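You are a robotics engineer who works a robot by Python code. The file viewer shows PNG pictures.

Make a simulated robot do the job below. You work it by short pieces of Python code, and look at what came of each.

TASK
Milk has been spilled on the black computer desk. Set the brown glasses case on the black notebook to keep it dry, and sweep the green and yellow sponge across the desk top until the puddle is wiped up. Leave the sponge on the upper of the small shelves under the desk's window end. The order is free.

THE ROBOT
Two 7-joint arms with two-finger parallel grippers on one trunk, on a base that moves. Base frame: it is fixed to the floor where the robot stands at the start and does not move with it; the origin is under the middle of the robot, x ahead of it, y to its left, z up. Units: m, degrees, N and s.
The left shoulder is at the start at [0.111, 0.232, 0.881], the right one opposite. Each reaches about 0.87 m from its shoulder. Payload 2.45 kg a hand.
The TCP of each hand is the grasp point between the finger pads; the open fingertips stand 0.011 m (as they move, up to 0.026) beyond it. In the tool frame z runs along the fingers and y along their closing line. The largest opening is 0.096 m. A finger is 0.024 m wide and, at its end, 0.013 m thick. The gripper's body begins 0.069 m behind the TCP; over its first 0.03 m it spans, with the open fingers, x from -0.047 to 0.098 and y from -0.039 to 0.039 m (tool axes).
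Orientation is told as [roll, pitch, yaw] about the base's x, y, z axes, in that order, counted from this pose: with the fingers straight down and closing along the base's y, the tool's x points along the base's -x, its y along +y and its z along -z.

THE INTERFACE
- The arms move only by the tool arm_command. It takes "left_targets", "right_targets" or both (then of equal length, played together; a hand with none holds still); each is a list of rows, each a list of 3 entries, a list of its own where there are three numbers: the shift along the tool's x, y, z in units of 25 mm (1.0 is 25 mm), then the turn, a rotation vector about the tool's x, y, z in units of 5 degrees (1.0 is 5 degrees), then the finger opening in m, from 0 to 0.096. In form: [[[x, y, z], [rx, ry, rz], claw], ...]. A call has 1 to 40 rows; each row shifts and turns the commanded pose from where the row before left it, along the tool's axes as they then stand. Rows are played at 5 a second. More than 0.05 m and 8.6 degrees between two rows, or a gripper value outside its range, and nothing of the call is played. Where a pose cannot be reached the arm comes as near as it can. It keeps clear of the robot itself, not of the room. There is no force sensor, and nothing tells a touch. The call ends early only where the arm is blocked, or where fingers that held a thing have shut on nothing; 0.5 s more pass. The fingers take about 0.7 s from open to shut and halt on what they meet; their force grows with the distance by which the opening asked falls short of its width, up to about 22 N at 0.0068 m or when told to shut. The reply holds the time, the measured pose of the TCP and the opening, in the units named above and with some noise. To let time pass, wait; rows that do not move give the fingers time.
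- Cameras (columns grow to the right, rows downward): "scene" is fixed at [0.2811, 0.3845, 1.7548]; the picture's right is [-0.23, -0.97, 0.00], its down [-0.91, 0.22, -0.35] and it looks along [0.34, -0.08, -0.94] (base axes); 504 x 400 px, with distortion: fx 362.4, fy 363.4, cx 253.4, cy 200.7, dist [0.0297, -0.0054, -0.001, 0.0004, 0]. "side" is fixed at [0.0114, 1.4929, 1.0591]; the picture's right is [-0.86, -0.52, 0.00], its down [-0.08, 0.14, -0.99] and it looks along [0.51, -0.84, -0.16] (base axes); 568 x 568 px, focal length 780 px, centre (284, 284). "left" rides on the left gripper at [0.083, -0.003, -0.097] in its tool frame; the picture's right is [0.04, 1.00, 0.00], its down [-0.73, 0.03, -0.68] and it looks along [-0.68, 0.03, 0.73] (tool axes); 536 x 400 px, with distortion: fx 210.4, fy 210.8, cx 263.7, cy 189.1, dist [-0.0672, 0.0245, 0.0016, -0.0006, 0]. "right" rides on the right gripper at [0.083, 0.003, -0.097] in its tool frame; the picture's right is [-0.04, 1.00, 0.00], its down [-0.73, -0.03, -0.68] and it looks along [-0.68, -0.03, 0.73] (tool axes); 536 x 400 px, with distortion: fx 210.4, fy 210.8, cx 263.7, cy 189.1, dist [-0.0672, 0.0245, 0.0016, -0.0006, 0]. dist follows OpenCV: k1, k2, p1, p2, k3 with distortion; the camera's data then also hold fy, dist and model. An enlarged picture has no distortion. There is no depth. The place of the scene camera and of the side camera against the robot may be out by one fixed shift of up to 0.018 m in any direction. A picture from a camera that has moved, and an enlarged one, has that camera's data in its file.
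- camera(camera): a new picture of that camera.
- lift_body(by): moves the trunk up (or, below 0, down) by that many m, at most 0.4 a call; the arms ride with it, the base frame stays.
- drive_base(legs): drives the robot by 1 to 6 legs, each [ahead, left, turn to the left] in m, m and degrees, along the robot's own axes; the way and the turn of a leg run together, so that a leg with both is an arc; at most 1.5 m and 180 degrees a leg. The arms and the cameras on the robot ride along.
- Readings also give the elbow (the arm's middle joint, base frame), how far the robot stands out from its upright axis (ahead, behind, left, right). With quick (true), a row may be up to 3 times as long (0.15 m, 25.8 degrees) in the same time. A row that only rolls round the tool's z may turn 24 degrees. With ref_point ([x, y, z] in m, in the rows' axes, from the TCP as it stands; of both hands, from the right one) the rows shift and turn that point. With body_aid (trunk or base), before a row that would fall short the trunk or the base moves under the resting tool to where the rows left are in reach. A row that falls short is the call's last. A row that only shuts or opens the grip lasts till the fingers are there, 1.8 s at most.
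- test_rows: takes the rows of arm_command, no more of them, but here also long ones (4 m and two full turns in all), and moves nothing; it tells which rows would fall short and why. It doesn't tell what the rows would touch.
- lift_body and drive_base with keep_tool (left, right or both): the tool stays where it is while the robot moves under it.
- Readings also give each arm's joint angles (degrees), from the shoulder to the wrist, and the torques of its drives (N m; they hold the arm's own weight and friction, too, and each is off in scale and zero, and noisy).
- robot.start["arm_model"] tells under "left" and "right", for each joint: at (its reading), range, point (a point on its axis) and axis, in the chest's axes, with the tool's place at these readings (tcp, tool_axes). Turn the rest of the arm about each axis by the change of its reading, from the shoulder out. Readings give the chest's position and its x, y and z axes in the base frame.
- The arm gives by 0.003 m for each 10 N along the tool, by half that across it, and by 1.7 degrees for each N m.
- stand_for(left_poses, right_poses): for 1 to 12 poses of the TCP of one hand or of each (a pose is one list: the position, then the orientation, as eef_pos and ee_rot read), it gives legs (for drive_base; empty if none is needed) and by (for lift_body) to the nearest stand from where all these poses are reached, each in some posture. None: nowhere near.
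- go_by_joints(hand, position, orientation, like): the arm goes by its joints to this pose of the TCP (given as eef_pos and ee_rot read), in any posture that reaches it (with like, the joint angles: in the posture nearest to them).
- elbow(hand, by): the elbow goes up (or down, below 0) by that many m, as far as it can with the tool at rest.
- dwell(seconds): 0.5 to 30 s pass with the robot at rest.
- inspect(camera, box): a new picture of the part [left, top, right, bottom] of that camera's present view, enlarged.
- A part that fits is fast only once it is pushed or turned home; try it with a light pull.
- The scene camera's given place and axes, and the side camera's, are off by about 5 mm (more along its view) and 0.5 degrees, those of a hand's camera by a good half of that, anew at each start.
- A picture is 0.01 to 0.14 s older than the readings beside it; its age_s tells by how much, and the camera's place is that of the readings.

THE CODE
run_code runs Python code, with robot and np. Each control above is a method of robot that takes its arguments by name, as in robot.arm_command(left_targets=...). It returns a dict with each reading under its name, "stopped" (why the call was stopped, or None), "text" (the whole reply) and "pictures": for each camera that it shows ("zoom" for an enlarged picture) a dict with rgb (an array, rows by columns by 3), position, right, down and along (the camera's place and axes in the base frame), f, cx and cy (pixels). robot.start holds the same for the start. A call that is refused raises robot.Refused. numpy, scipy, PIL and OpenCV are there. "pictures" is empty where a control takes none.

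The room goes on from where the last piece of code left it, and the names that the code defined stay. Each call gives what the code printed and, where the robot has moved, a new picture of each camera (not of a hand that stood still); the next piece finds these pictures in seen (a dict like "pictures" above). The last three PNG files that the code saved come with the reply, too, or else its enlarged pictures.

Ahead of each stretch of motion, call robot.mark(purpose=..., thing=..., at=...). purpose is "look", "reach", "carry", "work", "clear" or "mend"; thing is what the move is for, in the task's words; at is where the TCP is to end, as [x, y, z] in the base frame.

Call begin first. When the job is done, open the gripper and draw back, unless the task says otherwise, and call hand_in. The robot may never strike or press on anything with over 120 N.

Request:
begin()

```text
The code runs in /workdir/runs/start0.
clock: 0.0
left_eef_pos: [0.3963, 0.2204, 1.0314]
left_ee_rot: [0.0, 0.0, -0.1]
left_grip_width: 0.0962
left_joint angles: [170.1, 47.7, -92.1, 103.9, 137.2, -115.3, 66.7]
left_joint torques: [8.74, -5.27, 5.25, -4.1, -0.03, -0.01, 0.02]
left_elbow: [0.2633, 0.4676, 1.0857]
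right_eef_pos: [0.3566, -0.1389, 0.9563]
right_ee_rot: [-0.1, 0.1, 0.1]
right_grip_width: 0.096
right_joint angles: [140.3, 37.0, -59.5, 119.9, -47.3, 115.0, -81.7]
right_joint torques: [10.73, -1.62, 3.88, -4.27, 0.07, 0.12, -0.02]
right_elbow: [0.3711, -0.4195, 1.0142]
trunk travel left (down, up): [-0.057, 0.51]
robot x, y, heading: [0.0009, 0.0018, 0.1]
stands out: [0.447, 0.275, 0.535, 0.494]
chest position: [0.0973, 0.0007, 0.8885]
chest axes: [[0.8948, -0.0002, -0.4465], [0.0, 1.0, -0.0005], [0.4465, 0.0005, 0.8948]]
at 0 s; pictures: scene, right, left, side
```

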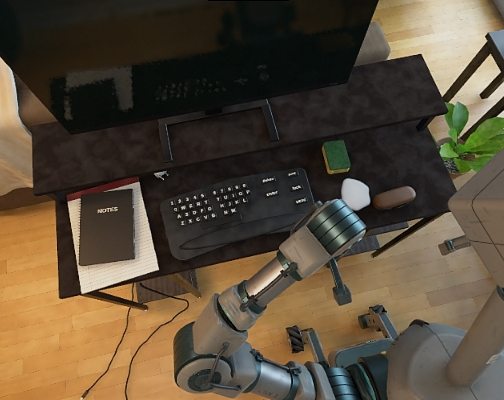

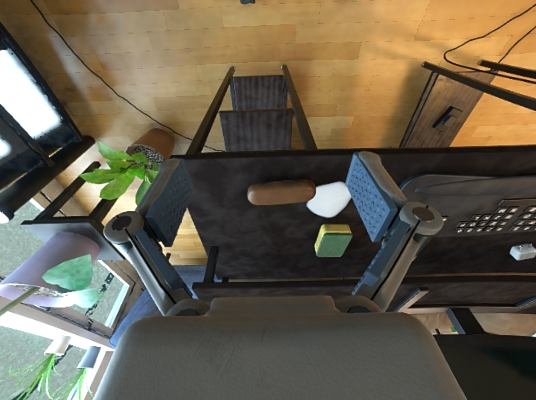

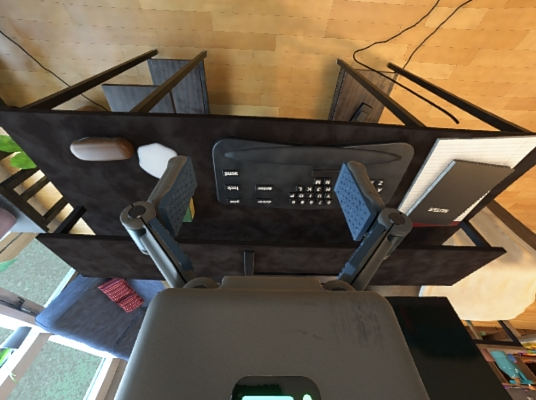

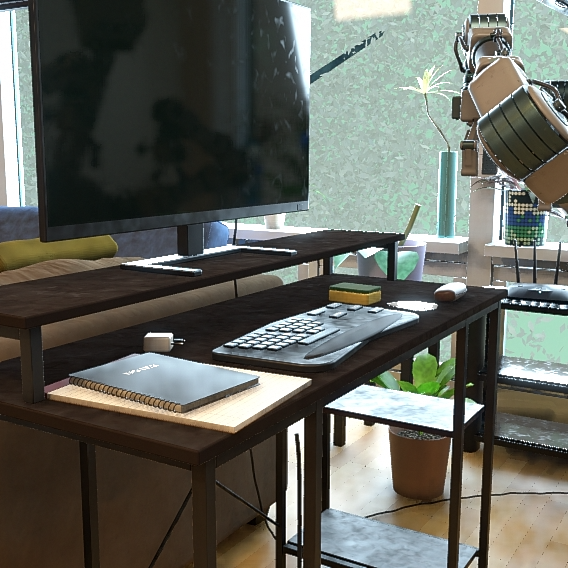

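```python
from PIL import Image
import json
st=robot.start
print({k:v for k,v in st.items() if k not in('pictures','text')})
for c,p in st['pictures'].items():
    print(c,{k:v for k,v in p.items() if k!='rgb'})
def zoom(cam,box,name=None):
    r=robot.inspect(camera=cam,box=box)
    p=r['pictures']['zoom']
    if name: Image.fromarray(p['rgb']).save(name)
    return p
z1=zoom('scene',[300,120,450,240],'z1.png')
print({k:v for k,v in z1.items() if k!='rgb'},z1['rgb'].shape)
z2=zoom('side',[310,240,520,360],'z2.png')
z3=zoom('right',[230,150,380,270],'z3.png')
```

```text
{'stopped': None, 'clock': 0.0, 'left_eef_pos': [0.3963, 0.2204, 1.0314], 'left_ee_rot': [0.0, 0.0, -0.1], 'left_grip_width': 0.0962, 'left_joint angles': [170.1, 47.7, -92.1, 103.9, 137.2, -115.3, 66.7], 'left_joint torques': [8.74, -5.27, 5.25, -4.1, -0.03, -0.01, 0.02], 'left_elbow': [0.2633, 0.4676, 1.0857], 'right_eef_pos': [0.3566, -0.1389, 0.9563], 'right_ee_rot': [-0.1, 0.1, 0.1], 'right_grip_width': 0.096, 'right_joint angles': [140.3, 37.0, -59.5, 119.9, -47.3, 115.0, -81.7], 'right_joint torques': [10.73, -1.62, 3.88, -4.27, 0.07, 0.12, -0.02], 'right_elbow': [0.3711, -0.4195, 1.0142], 'trunk travel left (down, up)': [-0.057, 0.51], 'robot x, y, heading': [0.0009, 0.0018, 0.1], 'stands out': [0.447, 0.275, 0.535, 0.494], 'chest position': [0.0973, 0.0007, 0.8885], 'chest axes': [[0.8948, -0.0002, -0.4465], [0.0, 1.0, -0.0005], [0.4465, 0.0005, 0.8948]], 'arm_model': {'left': {'at': [170.14, 47.69, -92.09, 103.87, 137.25, -115.26, 66.68], 'range': [[-66.0, 170.0], [-23.0, 147.0], [-147.0, 147.0], [2.0, 144.0], [-164.0, 164.0], [-115.0, 115.0], [-172.0, 172.0]], 'point': [[0.0146, 0.161, -0.0005], [0.0146, 0.2319, -0.0005], [0.0261, 0.308, 0.0679], [0.0576, 0.4652, 0.2494], [0.075, 0.3979, 0.3293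], [0.1024, 0.219, 0.4461], [0.1272, 0.219, 0.397]], 'axis': [[0.0002, -1.0, -0.0005], [-0.9862, -0.0003, 0.1657], [-0.1113, -0.7392, -0.6642], [0.9811, 0.0248, -0.1921], [-0.1272, 0.8306, -0.5422], [-0.8195, -0.3959, -0.4143], [-0.451, -0.0003, 0.8925]], 'slides': [False, False, False, False, False, False, False], 'tcp': [0.1956, 0.219, 0.2617], 'tool_axes': [[-0.8925, 0.0, -0.451], [-0.0001, 1.0, 0.0003], [0.451, 0.0003, -0.8925]]}, 'right': {'at': [140.25, 36.96, -59.54, 119.92, -47.28, 115.01, -81.7], 'range': [[-66.0, 170.0], [-23.0, 147.0], [-147.0, 147.0], [2.0, 144.0], [-164.0, 164.0], [-115.0, 115.0], [-172.0, 172.0]], 'point': [[0.0147, -0.1619, -0.0007], [0.0147, -0.2328, -0.0007], [0.067, -0.2948, 0.0628], [0.187, -0.4183, 0.233], [0.1683, -0.3328, 0.2925], [0.102, -0.1397, 0.3612], [0.1268, -0.1397, 0.3121]], 'axis': [[0.0002, -1.0, -0.0005], [0.7725, 0.0005, -0.635], [0.5075, -0.6015, 0.617], [-0.8594, -0.4053, 0.3118], [-0.3074, 0.8967, 0.3186], [-0.8833, -0.1443, -0.4461], [0.4508, 0.0001, -0.8926]], 'slides': [False, False, False, False, False, False, False], 'tcp': [0.1952, -0.1397, 0.1768], 'tool_axes': [[-0.8926, 0.0, -0.4508], [-0.0001, 1.0, 0.0001], [0.4508, 0.0001, -0.8926]]}}}
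scene {'position': array([0.2811, 0.3845, 1.7548]), 'right': array([-0.2326, -0.9726,  0.    ]), 'down': array([-0.9105,  0.2177, -0.3516]), 'along': array([ 0.342 , -0.0818, -0.9361]), 'f': 362.4, 'cx': 253.4, 'cy': 200.7, 'fy': 363.4, 'dist': array([ 0.0297, -0.0054, -0.001 ,  0.0004,  0.    ]), 'model': 'radial', 'age_s': 0.02}
right {'position': array([ 0.273 , -0.1347,  1.054 ]), 'right': array([ 3.790e-02,  9.993e-01, -9.000e-04]), 'down': array([ 0.7337, -0.0274,  0.679 ]), 'along': array([ 0.6784, -0.0264, -0.7342]), 'f': 210.4, 'cx': 263.7, 'cy': 189.1, 'fy': 210.8, 'dist': array([-0.0672,  0.0245,  0.0016, -0.0006,  0.    ]), 'model': 'radial', 'age_s': 0.029}
left {'position': array([0.3135, 0.2162, 1.1285]), 'right': array([-0.0406,  0.9992,  0.    ]), 'down': array([0.7345, 0.0299, 0.678 ]), 'along': array([ 0.6773,  0.0275, -0.7351]), 'f': 210.4, 'cx': 263.7, 'cy': 189.1, 'fy': 210.8, 'dist': array([-0.0672,  0.0245,  0.0016, -0.0006,  0.    ]), 'model': 'radial', 'age_s': 0.048}
side {'position': array([0.0114, 1.4929, 1.0591]), 'right': array([-0.8557, -0.5174,  0.    ]), 'down': array([-0.0832,  0.1376, -0.987 ]), 'along': array([ 0.5107, -0.8446, -0.1608]), 'f': 780.3, 'cx': 284.0, 'cy': 284.0, 'age_s': 0.022}
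{'position': array([0.2811, 0.3845, 1.7548]), 'right': array([-0.2326, -0.9726,  0.    ]), 'down': array([-0.9105,  0.2177, -0.3516]), 'along': array([ 0.342 , -0.0818, -0.9361]), 'f': 1200.3, 'cx': -147.9, 'cy': 265.8, 'age_s': 0.02} (396, 504, 3)
at 0 s; pictures: z1.png, z2.png, z3.png
```

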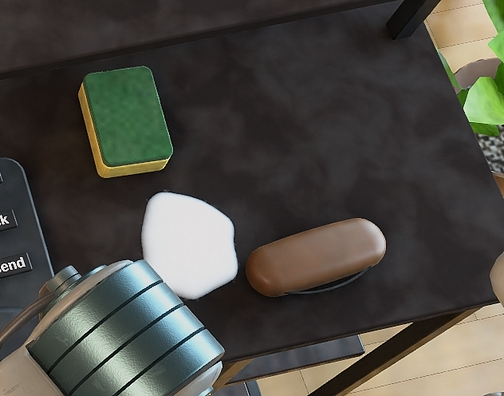

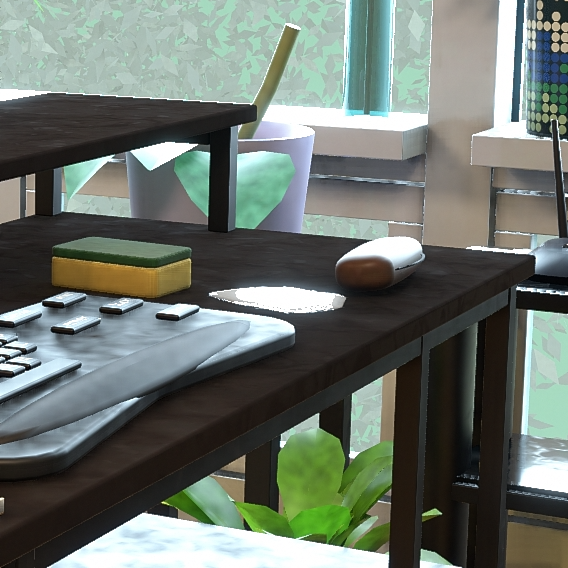

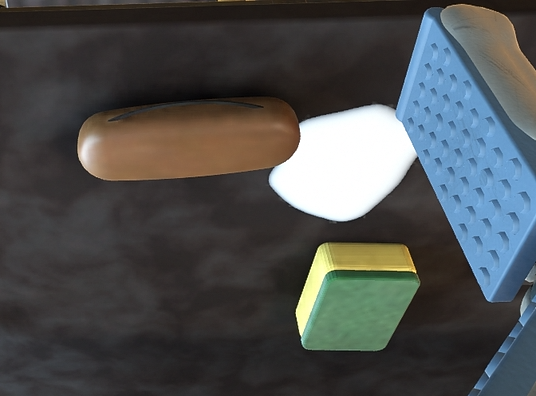

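```python
import cv2
from scipy.spatial.transform import Rotation as Rot
def ray(p,uv):
    u,v=uv
    fy=p.get('fy',p['f'])
    if 'dist' in p and p['dist'] is not None:
        K=np.array([[p['f'],0,p['cx']],[0,fy,p['cy']],[0,0,1.]])
        x,y=cv2.undistortPoints(np.array([[[u,v]]],float),K,np.array(p['dist'],float)).ravel()
    else:
        x,y=(u-p['cx'])/p['f'],(v-p['cy'])/fy
    d=x*np.array(p['right'])+y*np.array(p['down'])+np.array(p['along'])
    return np.array(p['position'],float),d/np.linalg.norm(d)
def onz(p,uv,z):
    o,d=ray(p,uv); return o+d*(z-o[2])/d[2]
def onax(p,uv,ax,val):
    o,d=ray(p,uv); return o+d*(val-o[ax])/d[ax]
def tri(*obs):
    A=np.zeros((3,3));b=np.zeros(3);rs=[]
    for p,uv in obs:
        o,d=ray(p,uv);M=np.eye(3)-np.outer(d,d);A+=M;b+=M@o;rs.append((o,M))
    x=np.linalg.solve(A,b)
    return x.round(4),[round(float(np.linalg.norm(M@(x-o))),4) for o,M in rs]
def proj(p,X):
    X=np.array(X,float)-np.array(p['position'])
    c=np.array([X@np.array(p['right']),X@np.array(p['down']),X@np.array(p['along'])])
    x,y=c[0]/c[2],c[1]/c[2]
    if 'dist' in p and p['dist'] is not None:
        k1,k2,p1,p2,k3=p['dist'];r2=x*x+y*y;k=1+k1*r2+k2*r2*r2+k3*r2**3
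        x,y=x*k+2*p1*x*y+p2*(r2+2*x*x),y*k+p1*(r2+2*y*y)+2*p2*x*y
    return np.array([p['f']*x+p['cx'],p.get('fy',p['f'])*y+p['cy']])
np.set_printoptions(precision=4,suppress=True)
P0=st['pictures']
z4=zoom('scene',[40,160,200,310],'z4.png')
z5=zoom('side',[30,300,330,500],'z5.png')
z6=zoom('left',[390,110,536,250],'z6.png')
```

```text
at 0 s; pictures: z4.png, z5.png, z6.png
```

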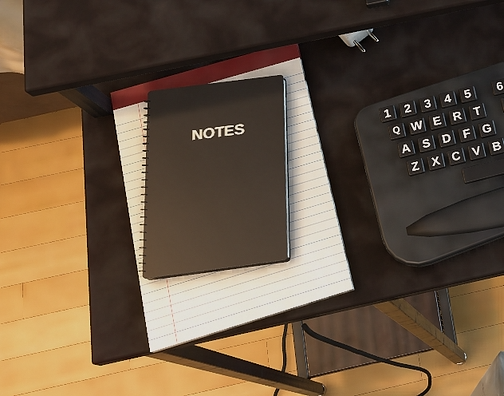

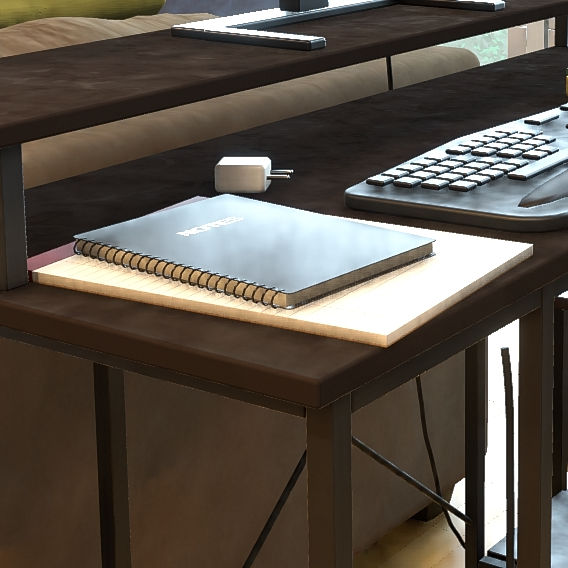

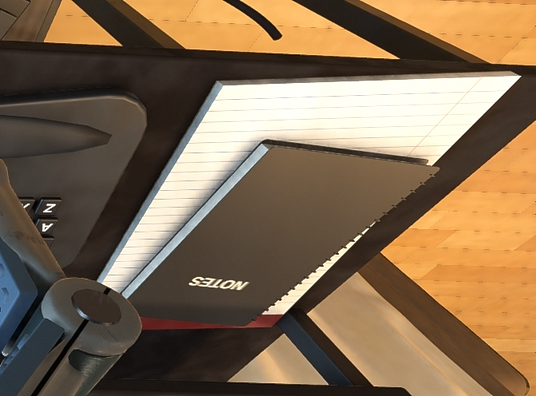

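```python
z7=zoom('side',[260,280,540,568],'z7.png')
z8=zoom('right',[170,50,340,180],'z8.png')
z9=zoom('left',[10,30,230,200],'z9.png')
```

```text
at 0 s; pictures: z7.png, z8.png, z9.png
```

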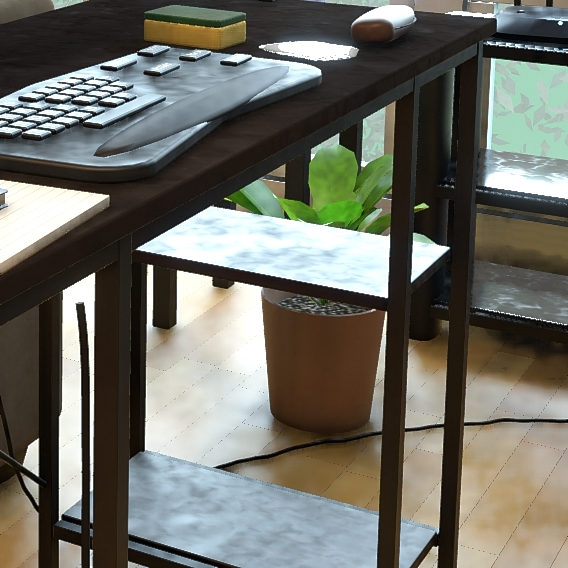

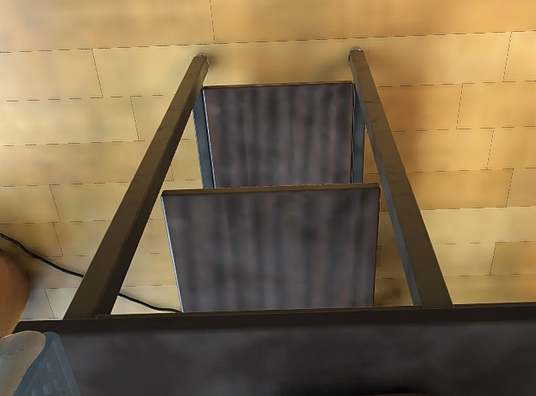

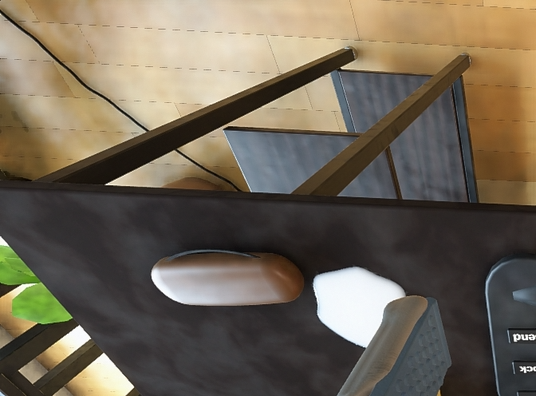

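```python
print('sponge top')
print(tri((z1,(83,74)),(z3,(385,351)),(z2,(51,249))))
print(tri((z1,(149,65)),(z3,(299,350)),(z2,(88,236))))
print(tri((z1,(175,156)),(z3,(327,270)),(z2,(194,247))))
print(tri((z1,(104,168)),(z3,(422,272)),(z2,(158,260))))
print('pad corners top')
print(tri((z4,(150,351)),(z5,(386,335)),(z6,(518,75))))
print(tri((z4,(354,289)),(z5,(533,244)),(z6,(222,85))))
print('notebook corners')
print(tri((z4,(143,278)),(z5,(286,294)),(z6,(440,166))))
print(tri((z4,(288,260)),(z5,(436,240)),(z6,(270,145))))
print(tri((z4,(284,75)),(z5,(228,193))))
print(tri((z4,(148,91)),(z5,(73,237)),(z6,(252,326))))
print('desk corners')
print(tri((z4,(92,363)),(z5,(320,380))))
print(tri((z2,(535,256)),(P0['right'],(183,158))))
print('upper shelf near corners')
print(tri((z7,(449,247)),(z8,(162,195)),(z9,(224,131))))
print(tri((z7,(390,297)),(z8,(379,188))))
print('lower shelf')
print(tri((z7,(438,528)),(z8,(203,89)),(z9,(337,72))))
print('legs bottom')
print(tri((z8,(201,57)),(z9,(351,50))),tri((z8,(357,50)),(z9,(465,57))))
```

```text
sponge top
(array([0.7716, 0.048 , 0.7833]), [0.0018, 0.0031, 0.0042])
(array([ 0.7699, -0.0169,  0.7825]), [0.005, 0.0049, 0.0072])
(array([ 0.6735, -0.0101,  0.7807]), [0.003, 0.0079, 0.009])
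(array([0.6758, 0.0555, 0.781 ]), [0.003, 0.0068, 0.0072])
pad corners top
(array([0.4938, 0.8022, 0.7553]), [0.0037, 0.0039, 0.0065])
(array([0.5095, 0.5918, 0.7561]), [0.0031, 0.0049, 0.0065])
notebook corners
(array([0.5682, 0.8008, 0.7667]), [0.002, 0.0053, 0.0068])
(array([0.5533, 0.6521, 0.7666]), [0.0029, 0.0057, 0.007])
(array([0.7601, 0.6336, 0.7736]), [0.0017, 0.0017])
(array([0.7737, 0.782 , 0.7693]), [0.0025, 0.0041, 0.0061])
desk corners
(array([0.4977, 0.8647, 0.7516]), [0.0009, 0.0009])
(array([ 0.4789, -0.2818,  0.7555]), [0.0067, 0.0067])
upper shelf near corners
(array([ 0.5159, -0.2661,  0.4761]), [0.0098, 0.0091, 0.0048])
(array([ 0.518 , -0.0621,  0.4778]), [0.0095, 0.0095])
lower shelf
(array([ 0.5147, -0.2664,  0.1182]), [0.009, 0.0083, 0.0039])
legs bottom
(array([ 0.4998, -0.2882, -0.0257]), [0.0012, 0.0012]) (array([ 0.4965, -0.0501, -0.002 ]), [0.0032, 0.0032])
at 0 s; pictures: none, as the robot has not moved
```

```python
c1=zoom('scene',[355,165,440,232],'c1.png')
c2=zoom('side',[400,250,495,345],'c2.png')
c3=zoom('right',[237,160,327,227],'c3.png')
```

```text
at 0 s; pictures: c1.png, c2.png, c3.png
```

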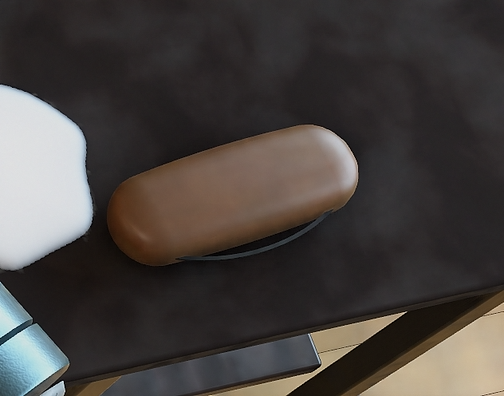

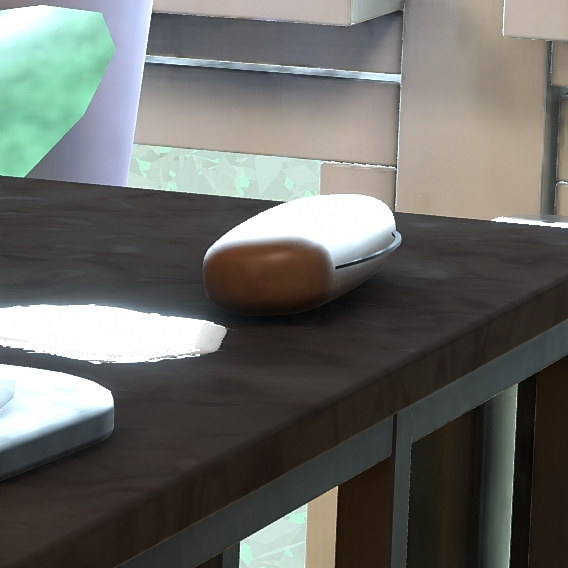

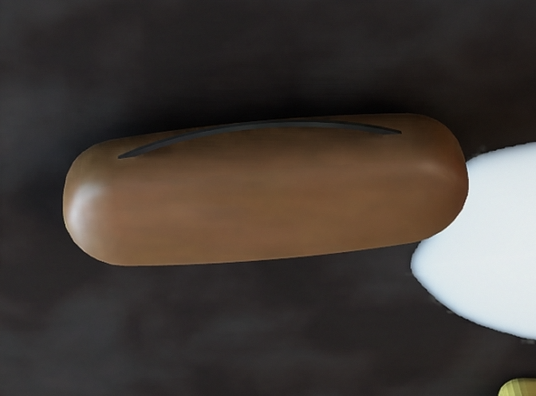

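```python
g1=zoom('side',[400,0,568,220],'g1.png')
g2=zoom('scene',[380,40,480,140],'g2.png')
g3=zoom('left',[55,115,190,215],'g3.png')
```

```text
at 0 s; pictures: g1.png, g2.png, g3.png
```

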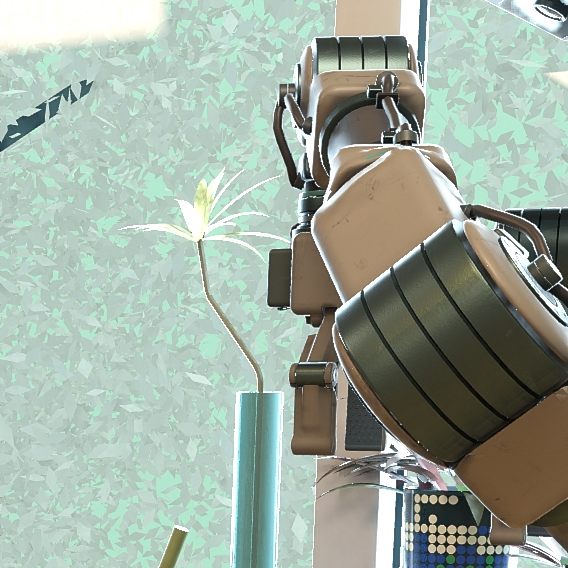

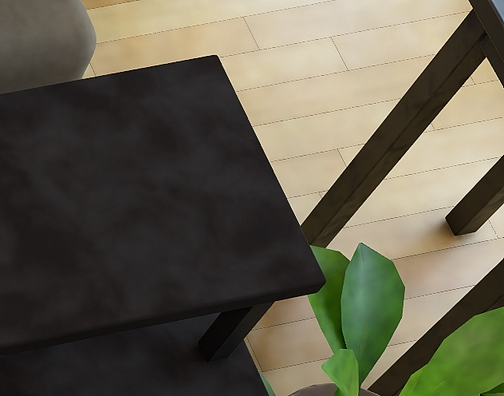

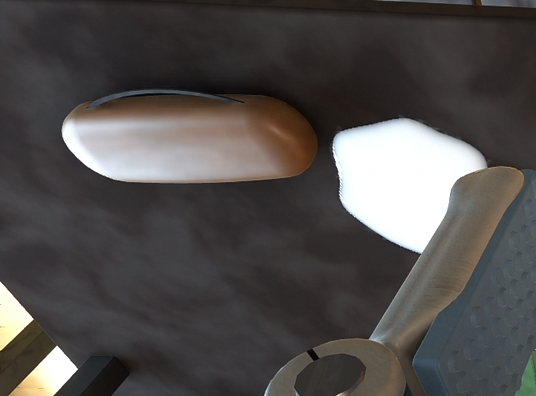

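```python
from scipy.optimize import least_squares
for p in (z1,z4,c1,g2,P0['scene']): p['cam']='scene'
for p in (z2,z5,z7,c2,g1,P0['side']): p['cam']='side'
for p in (z3,z8,c3,P0['right']): p['cam']='right'
for p in (z6,z9,g3,P0['left']): p['cam']='left'
OBS={
'sp_fl':[(z1,(83,74)),(z3,(385,351)),(z2,(49,249))],
'sp_fr':[(z1,(149,65)),(z3,(299,350)),(z2,(88,236))],
'sp_nr':[(z1,(175,156)),(z3,(327,270)),(z2,(196,247))],
'sp_nl':[(z1,(104,168)),(z3,(422,272)),(z2,(158,260))],
'pad1':[(z4,(150,351)),(z5,(386,335)),(z6,(518,75))],
'pad2':[(z4,(354,289)),(z5,(533,244)),(z6,(222,85))],
'nb1':[(z4,(143,278)),(z5,(286,294)),(z6,(440,166))],
'nb2':[(z4,(288,260)),(z5,(436,240)),(z6,(270,145))],
'nb3':[(z4,(284,75)),(z5,(228,193))],
'nb4':[(z4,(148,91)),(z5,(73,237)),(z6,(252,326))],
'dk1':[(z4,(92,363)),(z5,(320,380))],
'lip1':[(c1,(178,259)),(c3,(402,132)),(g3,(244,102)),(c2,(335,268))],
'lip2':[(c1,(333,210)),(c3,(118,157)),(g3,(86,107))],
'sh1':[(z7,(449,247)),(z8,(162,195)),(z9,(224,131)),(c1,(321,366))],
'sh2':[(z7,(390,297)),(z8,(379,188))],
'lo1':[(z8,(203,89)),(z9,(337,72))],
'ris':[(g2,(326,281)),(z2,(257,106)),(P0['left'],(36,237))],
}
CAMS=['scene','side','left','right']
def corr(p,x):
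    q=dict(p);R=np.array([p['right'],p['down'],p['along']],float).T
    q['position']=np.array(p['position'])+R@x[:3]
    R2=R@Rot.from_rotvec(x[3:]).as_matrix()
    q['right'],q['down'],q['along']=R2.T
    return q
def bundle(extra=None):
    names=list(OBS)
    X0=np.array([tri(*OBS[n])[0] for n in names])
    def res(v):
        cx={c:v[6*i:6*i+6] for i,c in enumerate(CAMS)};X=dict(zip(names,v[24:].reshape(-1,3)))
        r=[]
        for n in names:
            for p,uv in OBS[n]:
                r+=list((proj(corr(p,cx[p['cam']]),X[n])-uv)/(2.0 if 'dist' not in p else 1.0))
        for c in CAMS:
            sp,sr=(0.011,0.5) if c in('scene','side') else (0.0025,0.3)
            r+=list(cx[c][:3]/sp)+list(cx[c][3:]/np.radians(sr))
        for grp in (['sp_fl','sp_fr','sp_nr','sp_nl'],['nb1','nb2','nb3','nb4'],['pad1','pad2'],['sh1','sh2'],['lip1','lip2']):
            zs=np.array([X[g][2] for g in grp]);r+=list((zs-zs.mean())/0.0007)
        if extra: r+=list(extra(X,cx))
        return np.array(r)
    s=least_squares(res,np.r_[np.zeros(24),X0.ravel()],loss='soft_l1',x_scale=0.01)
    cx={c:s.x[6*i:6*i+6] for i,c in enumerate(CAMS)};X=dict(zip(names,s.x[24:].reshape(-1,3)))
    cov=np.linalg.inv(s.jac.T@s.jac);sd=np.sqrt(np.diag(cov))[24:].reshape(-1,3)
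    for c in CAMS: print(c,cx[c][:3],np.degrees(cx[c][3:]))
    for n,d in zip(names,sd): print(n,X[n],d,[np.round(proj(corr(p,cx[p['cam']]),X[n])-uv,1).tolist() for p,uv in OBS[n]])
    return cx,X
CX,XP=bundle()
```

```text
scene [ 0.0045  0.0024 -0.0011] [-0.0909  0.2619 -0.2557]
side [ 0.0058 -0.0002  0.0016] [-0.3983  0.1708 -0.3291]
left [ 0.0007  0.0006 -0.0039] [ 0.0829 -0.2709 -0.0592]
right [-0.0002 -0.0003  0.0079] [ 0.035  -0.0434  0.1394]
sp_fl [0.7675 0.0414 0.7771] [0.006  0.0035 0.0055] [[-2.2, 0.6], [-1.8, -2.7], [-0.5, -2.0]]
sp_fr [ 0.7651 -0.0236  0.777 ] [0.0061 0.0033 0.0055] [[-0.5, -2.2], [0.1, -1.6], [0.7, -0.1]]
sp_nr [ 0.6675 -0.0171  0.7769] [0.0055 0.0031 0.0055] [[0.5, 0.9], [0.3, 3.9], [0.3, 1.5]]
sp_nl [0.6705 0.0477 0.7768] [0.0054 0.0032 0.0054] [[1.9, 0.8], [0.8, 2.1], [-0.3, 0.6]]
pad1 [0.4882 0.7962 0.7524] [0.0047 0.0058 0.005 ] [[1.0, -0.1], [-0.6, -0.5], [0.5, -0.2]]
pad2 [0.5041 0.5868 0.7526] [0.0045 0.0044 0.005 ] [[0.0, -0.8], [-0.2, 0.4], [-0.1, -0.8]]
nb1 [0.5629 0.7952 0.7638] [0.005  0.0057 0.005 ] [[-0.9, -0.8], [1.3, 0.3], [0.2, 1.0]]
nb2 [0.5481 0.6465 0.7638] [0.0047 0.0048 0.005 ] [[0.3, -1.8], [0.8, 0.1], [0.9, 0.4]]
nb3 [0.7551 0.6266 0.764 ] [0.0057 0.0051 0.005 ] [[-0.0, -0.3], [0.2, 0.6]]
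nb4 [0.7682 0.7767 0.7641] [0.006  0.0058 0.005 ] [[-1.6, 1.6], [-0.3, -0.2], [-3.4, -0.9]]
dk1 [0.4905 0.8581 0.7444] [0.0051 0.0061 0.0052] [[0.7, 0.9], [-0.6, -0.2]]
lip1 [ 0.5249 -0.0721  0.7659] [0.0048 0.0027 0.0053] [[-1.3, 0.6], [-1.4, -0.4], [0.9, -0.3], [-0.1, -0.8]]
lip2 [ 0.5319 -0.1576  0.7655] [0.0049 0.003  0.0053] [[2.0, -0.7], [1.2, -0.4], [-0.2, 0.5]]
sh1 [ 0.5118 -0.2696  0.4718] [0.0055 0.0044 0.0074] [[-0.2, -0.2], [0.6, 0.6], [-0.4, -0.9], [0.2, -0.0]]
sh2 [ 0.5135 -0.0645  0.4719] [0.0054 0.0038 0.0074] [[0.6, 0.9], [-0.0, 0.7]]
lo1 [ 0.5101 -0.2694  0.1173] [0.0075 0.0077 0.0205] [[0.0, -0.2], [-0.1, 0.3]]
ris [ 0.7414 -0.3128  0.8581] [0.0066 0.0052 0.006 ] [[-0.4, 0.4], [-0.4, 0.9], [-0.5, 0.7]]
at 0 s; pictures: none, as the robot has not moved
```

```python
def C(p): return corr(p,CX[p['cam']])
print('case outline scene', [onz(C(c1),uv,0.766) for uv in [(107,222),(359,168),(222,143),(255,246)]])
print('case outline right', [onz(C(c3),uv,0.762) for uv in [(63,205),(469,180)]])
print('case side top/bottom', onax(C(c2),(270,316),1,-0.065), onax(C(c2),(345,194),1,-0.155),onax(C(c2),(203,272),1,-0.06))
print('puddle',[onz(C(z1),uv,0.746) for uv in [(160,192),(192,197),(232,220),(238,270),(195,298),(143,250),(144,210)]])
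print('kbd right edge',[onz(C(z1),uv,0.755) for uv in [(22,168),(52,275)]])
print('riser edge',[onz(C(P0['scene']),uv,0.858) for uv in [(33,194),(200,161),(300,142),(447,110)]])
print('desk edge',[onz(C(z1),uv,0.745) for uv in [(230,358),(495,298)]], onz(C(z2),(535,256),0.745))
print('fingertip px', proj(C(g1),[0.3963,0.2204+0.048+0.006,1.0204]),proj(C(g1),[0.3963,0.2204-0.048,1.0204]),proj(C(g1),[0.3566,-0.1389+0.054,0.9453]))
print('frame below desk', onax(C(c2),(395,460),0,0.497),onax(C(c2),(395,415),0,0.497),onax(C(c2),(412,500),0,0.497))
print('sponge bottom', onax(C(z2),(158,299),1,0.0477))
AM=st['arm_model']
def fk(side,q,chest=None):
    m=AM[side];dq=np.radians(np.array(q)-np.array(m['at']))
    R=np.eye(3);t=np.zeros(3);pts=[]
    for i in range(7):
        p=np.array(m['point'][i]);a=np.array(m['axis'][i]);a=a/np.linalg.norm(a)
        pts.append(R@p+t)
        Ri=Rot.from_rotvec(a*dq[i]).as_matrix()
        t=R@(p-Ri@p)+t;R=R@Ri
    tcp=R@np.array(m['tcp'])+t;Rt=R@np.array(m['tool_axes']).T
    cp,cR=chest
    return cR@tcp+cp,cR@Rt,np.array(pts)@cR.T+cp
def chest_of(r): return np.array(r['chest position']),np.array(r['chest axes']).T
R0=np.diag([-1.,1,-1])
def rpy2R(e): return Rot.from_euler('xyz',e,degrees=True).as_matrix()@R0
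def R2rpy(R): return Rot.from_matrix(R@R0.T).as_euler('xyz',degrees=True)
for s in('left','right'):
    t,R,pts=fk(s,st[s+'_joint angles'],chest_of(st));print(t,R2rpy(R),pts[3],pts[5])
```

```text
case outline scene [array([ 0.5511, -0.0456,  0.766 ]), array([ 0.5496, -0.1773,  0.766 ]), array([ 0.5777, -0.1158,  0.766 ]), array([ 0.5228, -0.1119,  0.766 ])]
case outline right [array([ 0.5553, -0.1773,  0.762 ]), array([ 0.5494, -0.0477,  0.762 ])]
case side top/bottom [ 0.5452 -0.065   0.7475] [ 0.5498 -0.155   0.7778] [ 0.5686 -0.06    0.7616]
puddle [array([ 0.6491, -0.0043,  0.746 ]), array([ 0.6377, -0.0314,  0.746 ]), array([ 0.6076, -0.0595,  0.746 ]), array([ 0.5603, -0.0483,  0.746 ]), array([ 0.5438, -0.0019,  0.746 ]), array([0.5981, 0.0289, 0.746 ]), array([0.6353, 0.0157, 0.746 ])]
kbd right edge [array([0.6977, 0.1151, 0.755 ]), array([0.591 , 0.1183, 0.755 ])]
riser edge [array([0.7524, 0.8578, 0.858 ]), array([0.7491, 0.4148, 0.858 ]), array([0.7436, 0.1307, 0.858 ]), array([ 0.7464, -0.3106,  0.858 ])]
desk edge [array([ 0.4843, -0.014 ,  0.745 ]), array([ 0.4829, -0.2634,  0.745 ])] [ 0.4813 -0.3121  0.745 ]
fingertip px [313.9824 457.8444] [363.1025 453.9434] [509.8717 547.1602]
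frame below desk [ 0.497  -0.0616  0.7023] [ 0.497  -0.0592  0.7187] [ 0.497  -0.083   0.6838]
sponge bottom [0.6695 0.0477 0.7471]
[0.3893 0.22   1.0349] [ 0.0619 -0.2671  0.0344] [0.2603 0.4661 1.0856] [0.3883 0.2199 1.2415]
[ 0.351  -0.1391  0.9601] [ 0.0477 -0.3592 -0.0428] [ 0.3684 -0.4177  1.0139] [ 0.3496 -0.1392  1.1667]
at 0 s; pictures: none, as the robot has not moved
```

```python
from scipy.spatial.transform import Slerp
from scipy.interpolate import PchipInterpolator
def Rtool(head,tilt,roll=0):
    # fingers lean 'tilt' deg from straight down toward heading 'head'; roll about the tool's z
    return Rot.from_euler('z',head,degrees=True).as_matrix()@Rot.from_euler('y',-tilt,degrees=True).as_matrix()@R0@Rot.from_euler('z',roll,degrees=True).as_matrix()
CMD={'left':np.r_[st['left_eef_pos'],0,0,0,0.096],'right':np.r_[st['right_eef_pos'],0,0,0,0.096]}
def path(w0,wps,step=0.035,ang=7.5,n=None,ease=True):
    # smooth path through waypoints [x,y,z,head,tilt,roll,grip]
    W=np.array([w0]+list(wps),float)
    def cost(a,b):
        da=np.degrees(Rot.from_matrix(Rtool(*a[3:6]).T@Rtool(*b[3:6])).magnitude())
        return max(np.linalg.norm(a[:3]-b[:3])/step,da/ang,1e-6)
    s=np.r_[0,np.cumsum([cost(a,b) for a,b in zip(W[:-1],W[1:])])]
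    f=PchipInterpolator(s,W);ss=np.linspace(0,s[-1],400);D=f(ss)
    L=np.r_[0,np.cumsum([cost(a,b) for a,b in zip(D[:-1],D[1:])])]
    m=n or int(np.ceil(L[-1]+(1.6 if ease else 0)))
    v=np.ones(m)
    if ease and m>=4: v[0]=v[-1]=0.4;v[1]=v[-2]=0.8
    u=np.cumsum(v)/v.sum()*L[-1]
    return f(np.interp(u,L,ss))
def rows_of(w0,ws):
    p,R=w0[:3],Rtool(*w0[3:6]);out=[]
    for w in ws:
        R2=Rtool(*w[3:6])
        out.append([(R.T@(w[:3]-p)/0.025).tolist(),(np.degrees(Rot.from_matrix(R.T@R2).as_rotvec())/5).tolist(),float(np.clip(w[6],0,0.096))])
        p,R=w[:3],R2
    return out
def show(r,sides=('left','right')):
    print('stopped:',r['stopped'],'clock',r['clock'])
    for s in sides:
        print(s,r[s+'_eef_pos'],r[s+'_ee_rot'],'grip',r[s+'_grip_width'],'\n  cmd',CMD[s][:3],R2rpy(Rtool(*CMD[s][3:6])).round(1),'\n  q',r[s+'_joint angles'],'\n  tau',r[s+'_joint torques'],'elbow',r[s+'_elbow'])
    print('chest',r['chest position'])
LOG=[]
def go(side,wps,**k):
    ws=path(CMD[side],wps,**k)
    r=robot.arm_command(**{side+'_targets':rows_of(CMD[side],ws)})
    CMD[side]=ws[-1].copy();LOG.append(r);show(r,(side,))
    if r['stopped']: print(r['text'])
    return r
def test(side,wps,**k):
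    ws=path(CMD[side],wps,**k)
    r=robot.test_rows(**{side+'_targets':rows_of(CMD[side],ws)});print(len(ws),r['text']);return r
r=test('left',[[0.545,-0.05,0.87,-86,30,0,0.085],[0.55,-0.105,0.777,-86,30,0,0.085],[0.55,-0.09,0.87,-84,30,0,0.04],[0.55,0.3,0.9,-35,30,0,0.04],[0.63,0.70,0.86,15,30,0,0.04],[0.63,0.705,0.795,15,30,0,0.04]],n=40)
r=test('right',[[0.61,0.01,0.88,-3,50,180,0.096],[0.705,0.012,0.773,-3,50,180,0.096],[0.59,0.05,0.78,0,50,180,0.06],[0.59,-0.13,0.773,0,50,180,0.06],[0.39,-0.165,0.8,0,50,180,0.06],[0.39,-0.165,0.53,0,50,180,0.06],[0.59,-0.165,0.5,0,50,180,0.06]],n=40)
r=test('right',[[0.61,0.01,0.88,-3,50,-180,0.096],[0.705,0.012,0.773,-3,50,-180,0.096],[0.59,0.05,0.78,0,50,-180,0.06],[0.59,-0.13,0.773,0,50,-180,0.06],[0.39,-0.165,0.8,0,50,-180,0.06],[0.39,-0.165,0.53,0,50,-180,0.06],[0.59,-0.165,0.5,0,50,-180,0.06]],n=40)
r=test('right',[[0.63,0.01,0.88,-3,35,0,0.096],[0.705,0.012,0.773,-3,35,0,0.096],[0.59,0.05,0.78,0,35,0,0.06],[0.59,-0.13,0.773,0,35,0,0.06],[0.39,-0.165,0.8,0,35,0,0.06],[0.39,-0.165,0.53,0,35,0,0.06],[0.57,-0.165,0.5,0,35,0,0.06]],n=40)
```

```text
40 every row is in reach
40 right hand would fall short: row 28, 29, 30, 31, 32, 33, 34, 35, 36, 37, 38, 39, 40 (row 28: joint 4 at its end (1 is at the shoulder); short by 0.007 m and 0.0 degrees; another posture of the arm reaches the last pose; with body_aid the robot looks for a place from which the rows are in reach)
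40 right hand would fall short: row 10, 11, 12, 13, 14, 15, 16, 17, 18, 19, 20, 21, 22, 23, 24, 25, 26, 27, 28, 29, 30, 31, 32, 33, 34, 35, 36, 37, 38, 39, 40 (row 10: joint 6, 7 at its end (1 is at the shoulder); short by 0.005 m and 3.0 degrees; another posture of the arm reaches the last pose; with body_aid the robot looks for a place from which the rows are in reach)
40 right hand would fall short: row 25, 26, 27, 28, 29, 30, 31, 32 (row 25: joint 4 at its end (1 is at the shoulder); short by 0.012 m and 0.0 degrees; another posture of the arm reaches the last pose; with body_aid the robot looks for a place from which the rows are in reach)
at 0 s; pictures: scene, side
```

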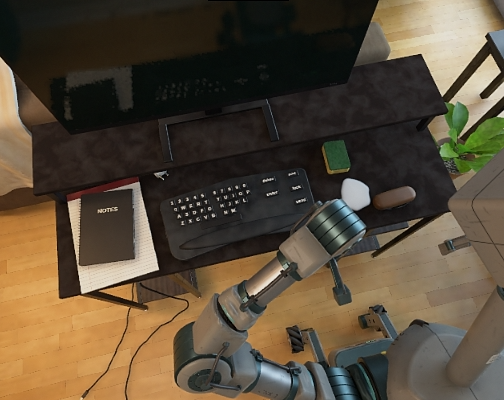

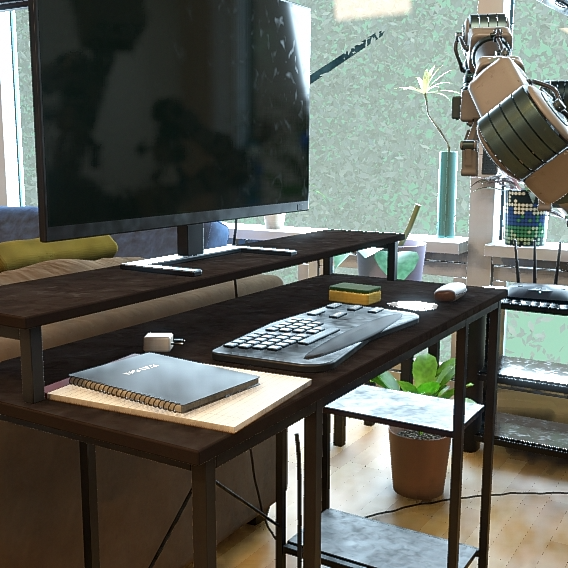

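```python
robot.mark(purpose="reach",thing="brown glasses case",at=[0.55,-0.106,0.777])
r=go('left',[[0.50,0.06,0.955,-55,20,0,0.092],[0.547,-0.065,0.848,-86,30,0,0.088]])
```

```text
stopped: None clock 3.5
left [0.5449, -0.0662, 0.8463] [-0.1, -30.0, -85.9] grip 0.0889 
  cmd [ 0.547 -0.065  0.848] [  0. -30. -86.] 
  q [127.9, 21.5, -80.2, 96.0, 107.0, -72.9, -9.3] 
  tau [14.98, 1.1, 8.96, -1.19, -0.07, 0.42, 0.08] elbow [0.433, 0.3299, 0.9539]
chest [0.0988, 0.0001, 0.8887]
at 4 s; pictures: scene, left, side
```

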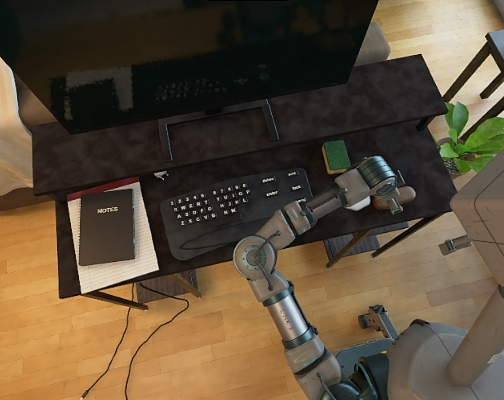

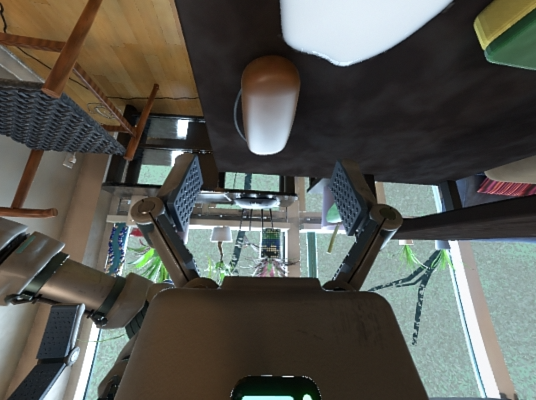

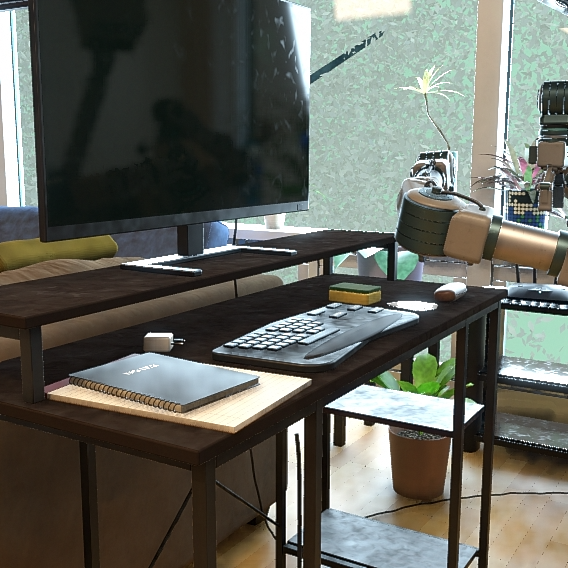

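```python
def zoom(cam,box,name=None):
    r=robot.inspect(camera=cam,box=box)
    p=r['pictures']['zoom'];p['cam']=cam
    if name: Image.fromarray(p['rgb']).save(name)
    return p
L1=dict(seen['left']);L1['cam']='left'
a1=zoom('left',[190,40,350,160],'a1.png')
a2=zoom('left',[440,0,536,75],'a2.png')
a3=zoom('scene',[310,130,365,180],'a3.png')
for n in('lip1','lip2'): print(n,proj(C(a1),XP[n]))
for n in('sp_nr','sp_fr'): print(n,proj(C(a2),XP[n]))
print(proj(C(a2),XP['sp_nr']-[0,0,0.031]))
print(proj(C(L1),XP['ris']))
print(L1['position'])
```

```text
lip1 [156.422  144.4756]
lip2 [182.4986 330.5998]
sp_nr [241.7365 260.0197]
sp_fr [879.9481 399.217 ]
[163.9446  66.8307]
[355.0714 237.3068]
[0.5358 0.0528 0.889 ]
at 4 s; pictures: a1.png, a2.png, a3.png
```

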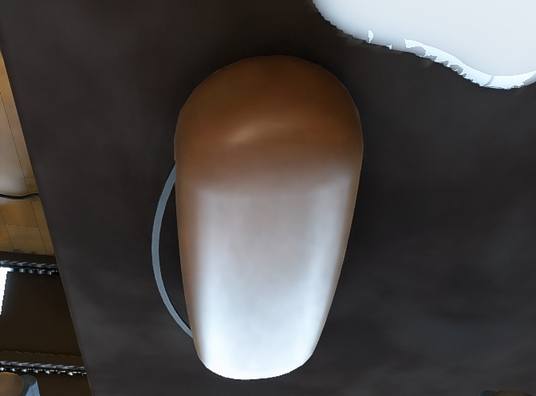

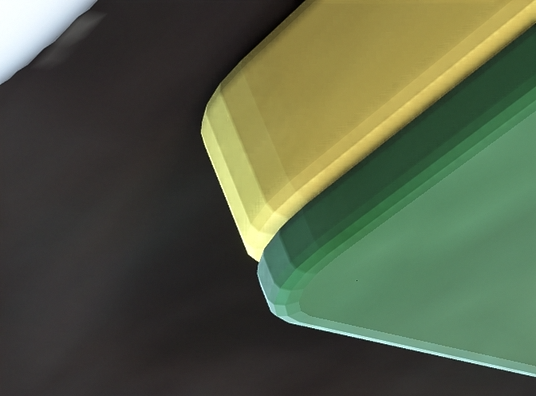

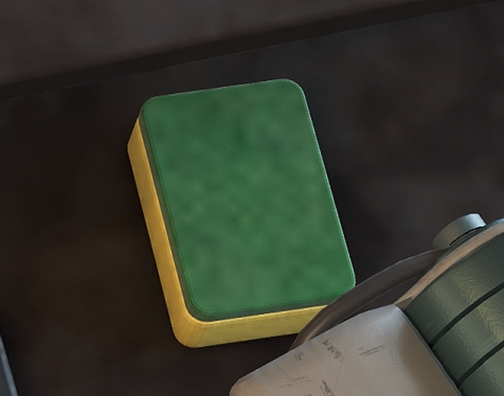

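```python
OBS['sp_nr'].append((a2,(248,314)))
OBS['lip1'].append((a1,(179,163)))
OBS['lip2'].append((a1,(195,339)))
OBS['pud1']=[(a1,(503,88)),(c1,(83,134)),(c3,(411,268)),(g3,(341,203))]
CX,XP=bundle()
a4=zoom('right',[295,212,365,266],'a4.png')
a5=zoom('side',[320,260,390,330],'a5.png')
print([onz(C(a1),uv,0.767) for uv in [(175,145),(363,145),(195,340),(321,335),(152,250)]])
```

```text
scene [ 0.0085  0.002  -0.0021] [ 0.014   0.2532 -0.3084]
side [0.0086 0.0001 0.005 ] [-0.2926  0.1061 -0.301 ]
left [-0.0026  0.0008 -0.0046] [-0.0994 -0.3135 -0.1589]
right [-0.0031  0.0011  0.0087] [-0.0789 -0.1773  0.0861]
sp_fl [0.7688 0.0372 0.7792] [0.0029 0.0027 0.0029] [[-2.1, 0.5], [-1.5, -1.8], [-0.3, -2.0]]
sp_fr [ 0.7664 -0.0278  0.7791] [0.0031 0.0025 0.0028] [[-0.5, -2.2], [0.2, -0.9], [0.9, -0.0]]
sp_nr [ 0.6696 -0.0216  0.7792] [0.0025 0.002  0.0027] [[0.6, -0.2], [-0.1, 5.8], [-0.3, 0.9], [-0.2, -0.3]]
sp_nl [0.6717 0.0434 0.7788] [0.0024 0.0024 0.0028] [[2.0, 0.6], [1.0, 3.0], [0.0, 0.3]]
pad1 [0.4887 0.792  0.7531] [0.0035 0.0051 0.0039] [[1.1, -0.0], [-0.5, -0.6], [0.6, 0.0]]
pad2 [0.5048 0.5827 0.7535] [0.0029 0.0038 0.0039] [[-0.1, -0.7], [-0.2, 0.7], [-0.2, -0.7]]
nb1 [0.5633 0.7911 0.7647] [0.0037 0.0051 0.004 ] [[-0.9, -0.8], [1.4, 0.1], [0.3, 1.3]]
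nb2 [0.5487 0.6424 0.7648] [0.0032 0.0042 0.0039] [[0.2, -1.7], [0.9, 0.1], [0.8, 0.5]]
nb3 [0.756  0.6226 0.765 ] [0.0041 0.0045 0.0039] [[0.1, -0.3], [0.1, 0.9]]
nb4 [0.7688 0.7728 0.7651] [0.0046 0.0053 0.004 ] [[-1.5, 1.7], [-0.4, -0.1], [-4.0, -1.0]]
dk1 [0.4909 0.8539 0.745 ] [0.004  0.0056 0.0043] [[0.7, 0.9], [-0.6, -0.2]]
lip1 [ 0.5264 -0.0763  0.7676] [0.0016 0.0017 0.0025] [[-1.7, 0.1], [-2.4, 0.7], [0.4, 0.2], [-0.3, -0.6], [-1.2, -0.6]]
lip2 [ 0.533  -0.1614  0.7674] [0.0016 0.002  0.0025] [[1.3, -0.2], [0.8, -0.0], [-0.4, 0.2], [0.2, -0.4]]
sh1 [ 0.5139 -0.274   0.4737] [0.0024 0.0034 0.0042] [[-0.2, -0.1], [0.5, 0.5], [-0.5, -1.2], [-0.0, -0.2]]
sh2 [ 0.5155 -0.0691  0.4738] [0.0026 0.0029 0.0042] [[0.6, 0.7], [0.0, 0.6]]
lo1 [ 0.5136 -0.275   0.1175] [0.005  0.0067 0.0179] [[0.0, -0.1], [-0.0, 0.1]]
ris [ 0.7427 -0.3168  0.8606] [0.0034 0.004  0.0034] [[-0.5, 0.2], [-0.1, 0.9], [-0.5, 0.6]]
pud1 [ 0.6048 -0.0625  0.7491] [0.002  0.0019 0.0029] [[0.9, 1.3], [0.8, 1.0], [0.4, -3.8], [1.6, 1.0]]
[array([ 0.5257, -0.0716,  0.767 ]), array([ 0.57 , -0.066,  0.767]), array([ 0.533 , -0.1632,  0.767 ]), array([ 0.5784, -0.1531,  0.767 ]), array([ 0.5189, -0.1122,  0.767 ])]
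at 4 s; pictures: a4.png, a5.png
```

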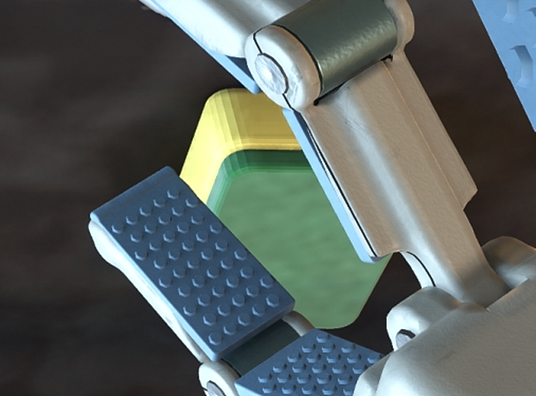

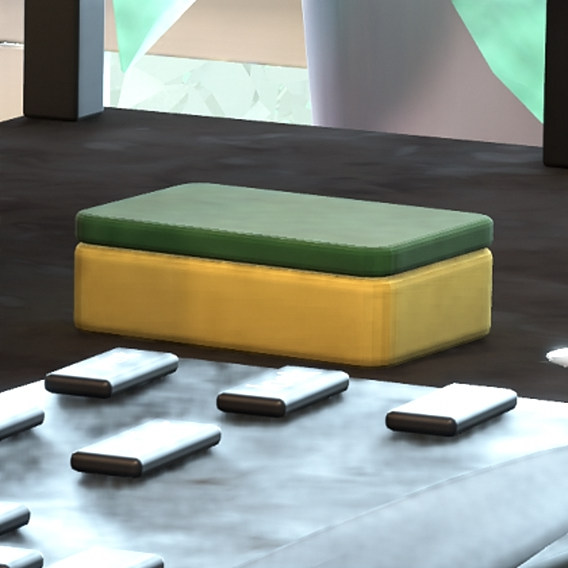

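```python
r=go('left',[[0.5515,-0.1075,0.7815,-85,30,0,0.088]],step=0.025)
b1=zoom('left',[150,80,390,260],'b1.png')
b2=zoom('side',[390,240,500,350],'b2.png')
```

```text
stopped: None clock 5.6
left [0.5506, -0.1098, 0.7824] [-0.1, -29.9, -84.8] grip 0.0889 
  cmd [ 0.5515 -0.1075  0.7815] [ -0. -30. -85.] 
  q [123.8, 15.8, -85.0, 94.2, 100.7, -66.6, -6.2] 
  tau [15.01, 1.72, 8.93, -0.98, -0.06, 0.4, 0.07] elbow [0.4488, 0.2936, 0.928]
chest [0.0983, -0.0008, 0.8869]
at 6 s; pictures: scene, left, side, b1.png, b2.png
```

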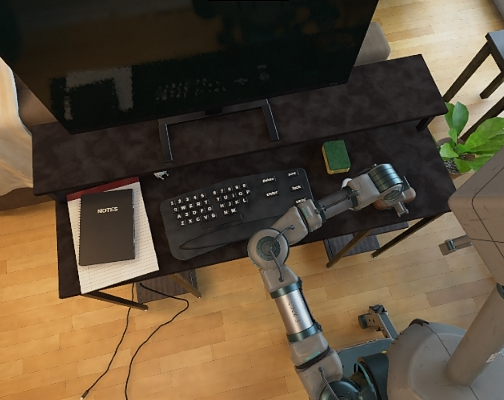

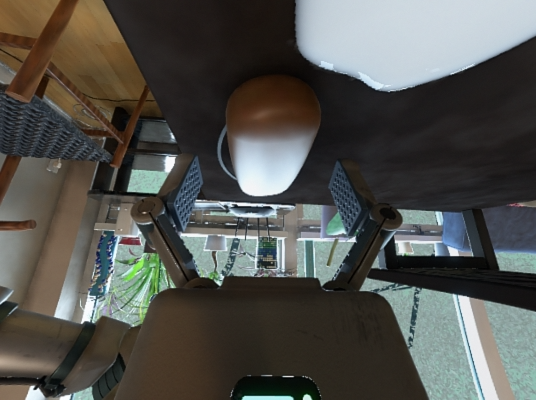

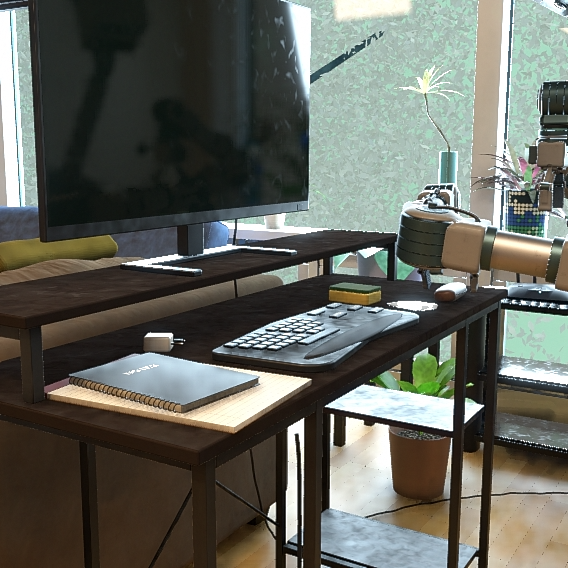

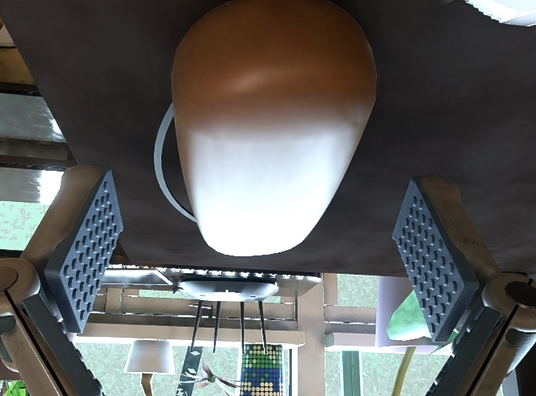

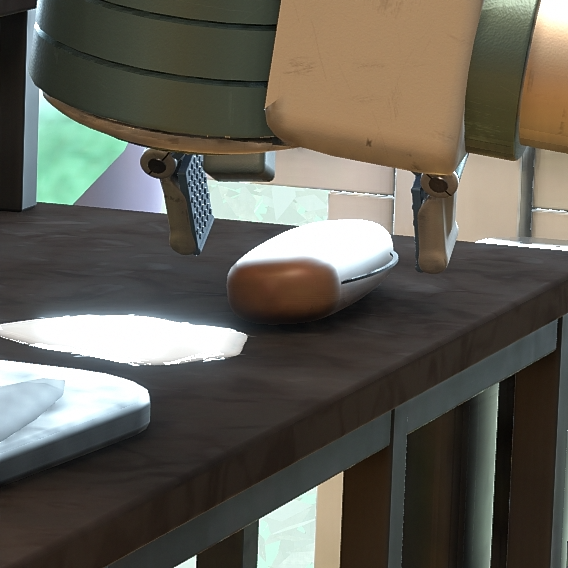

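```python
OBS['lip1'].append((b1,(176,99)));OBS['lip2'].append((b1,(198,222)))
L2=dict(seen['left']);L2['cam']='left'
OBS['pud1'].append((L2,(386,91)))
def grip(side,w,n=1):
    r=robot.arm_command(**{side+'_targets':[[[0,0,0],[0,0,0],w]]*n});CMD[side][6]=w;LOG.append(r);show(r,(side,));return r
def play(side,ws):
    ws=np.array(ws,float)
    r=robot.arm_command(**{side+'_targets':rows_of(CMD[side],ws)})
    CMD[side]=ws[-1].copy();LOG.append(r);show(r,(side,))
    if r['stopped']: print(r['text'])
    return r
r=play('left',[[0.5515,-0.1075,0.779,-85,30,0,0.07],[0.5515,-0.1075,0.779,-85,30,0,0.03]])
b3=zoom('side',[390,240,500,350],'b3.png')
```

```text
stopped: None clock 6.3
left [0.5503, -0.1099, 0.781] [0.1, -29.9, -85.0] grip 0.0488 
  cmd [ 0.5515 -0.1075  0.779 ] [ -0. -30. -85.] 
  q [123.7, 16.0, -85.1, 94.5, 100.2, -66.3, -6.2] 
  tau [16.11, 0.96, 9.17, -1.6, -0.04, 0.31, 0.02] elbow [0.4468, 0.2996, 0.9254]
chest [0.0984, -0.0008, 0.8868]
at 6 s; pictures: scene, left, side, b3.png
```

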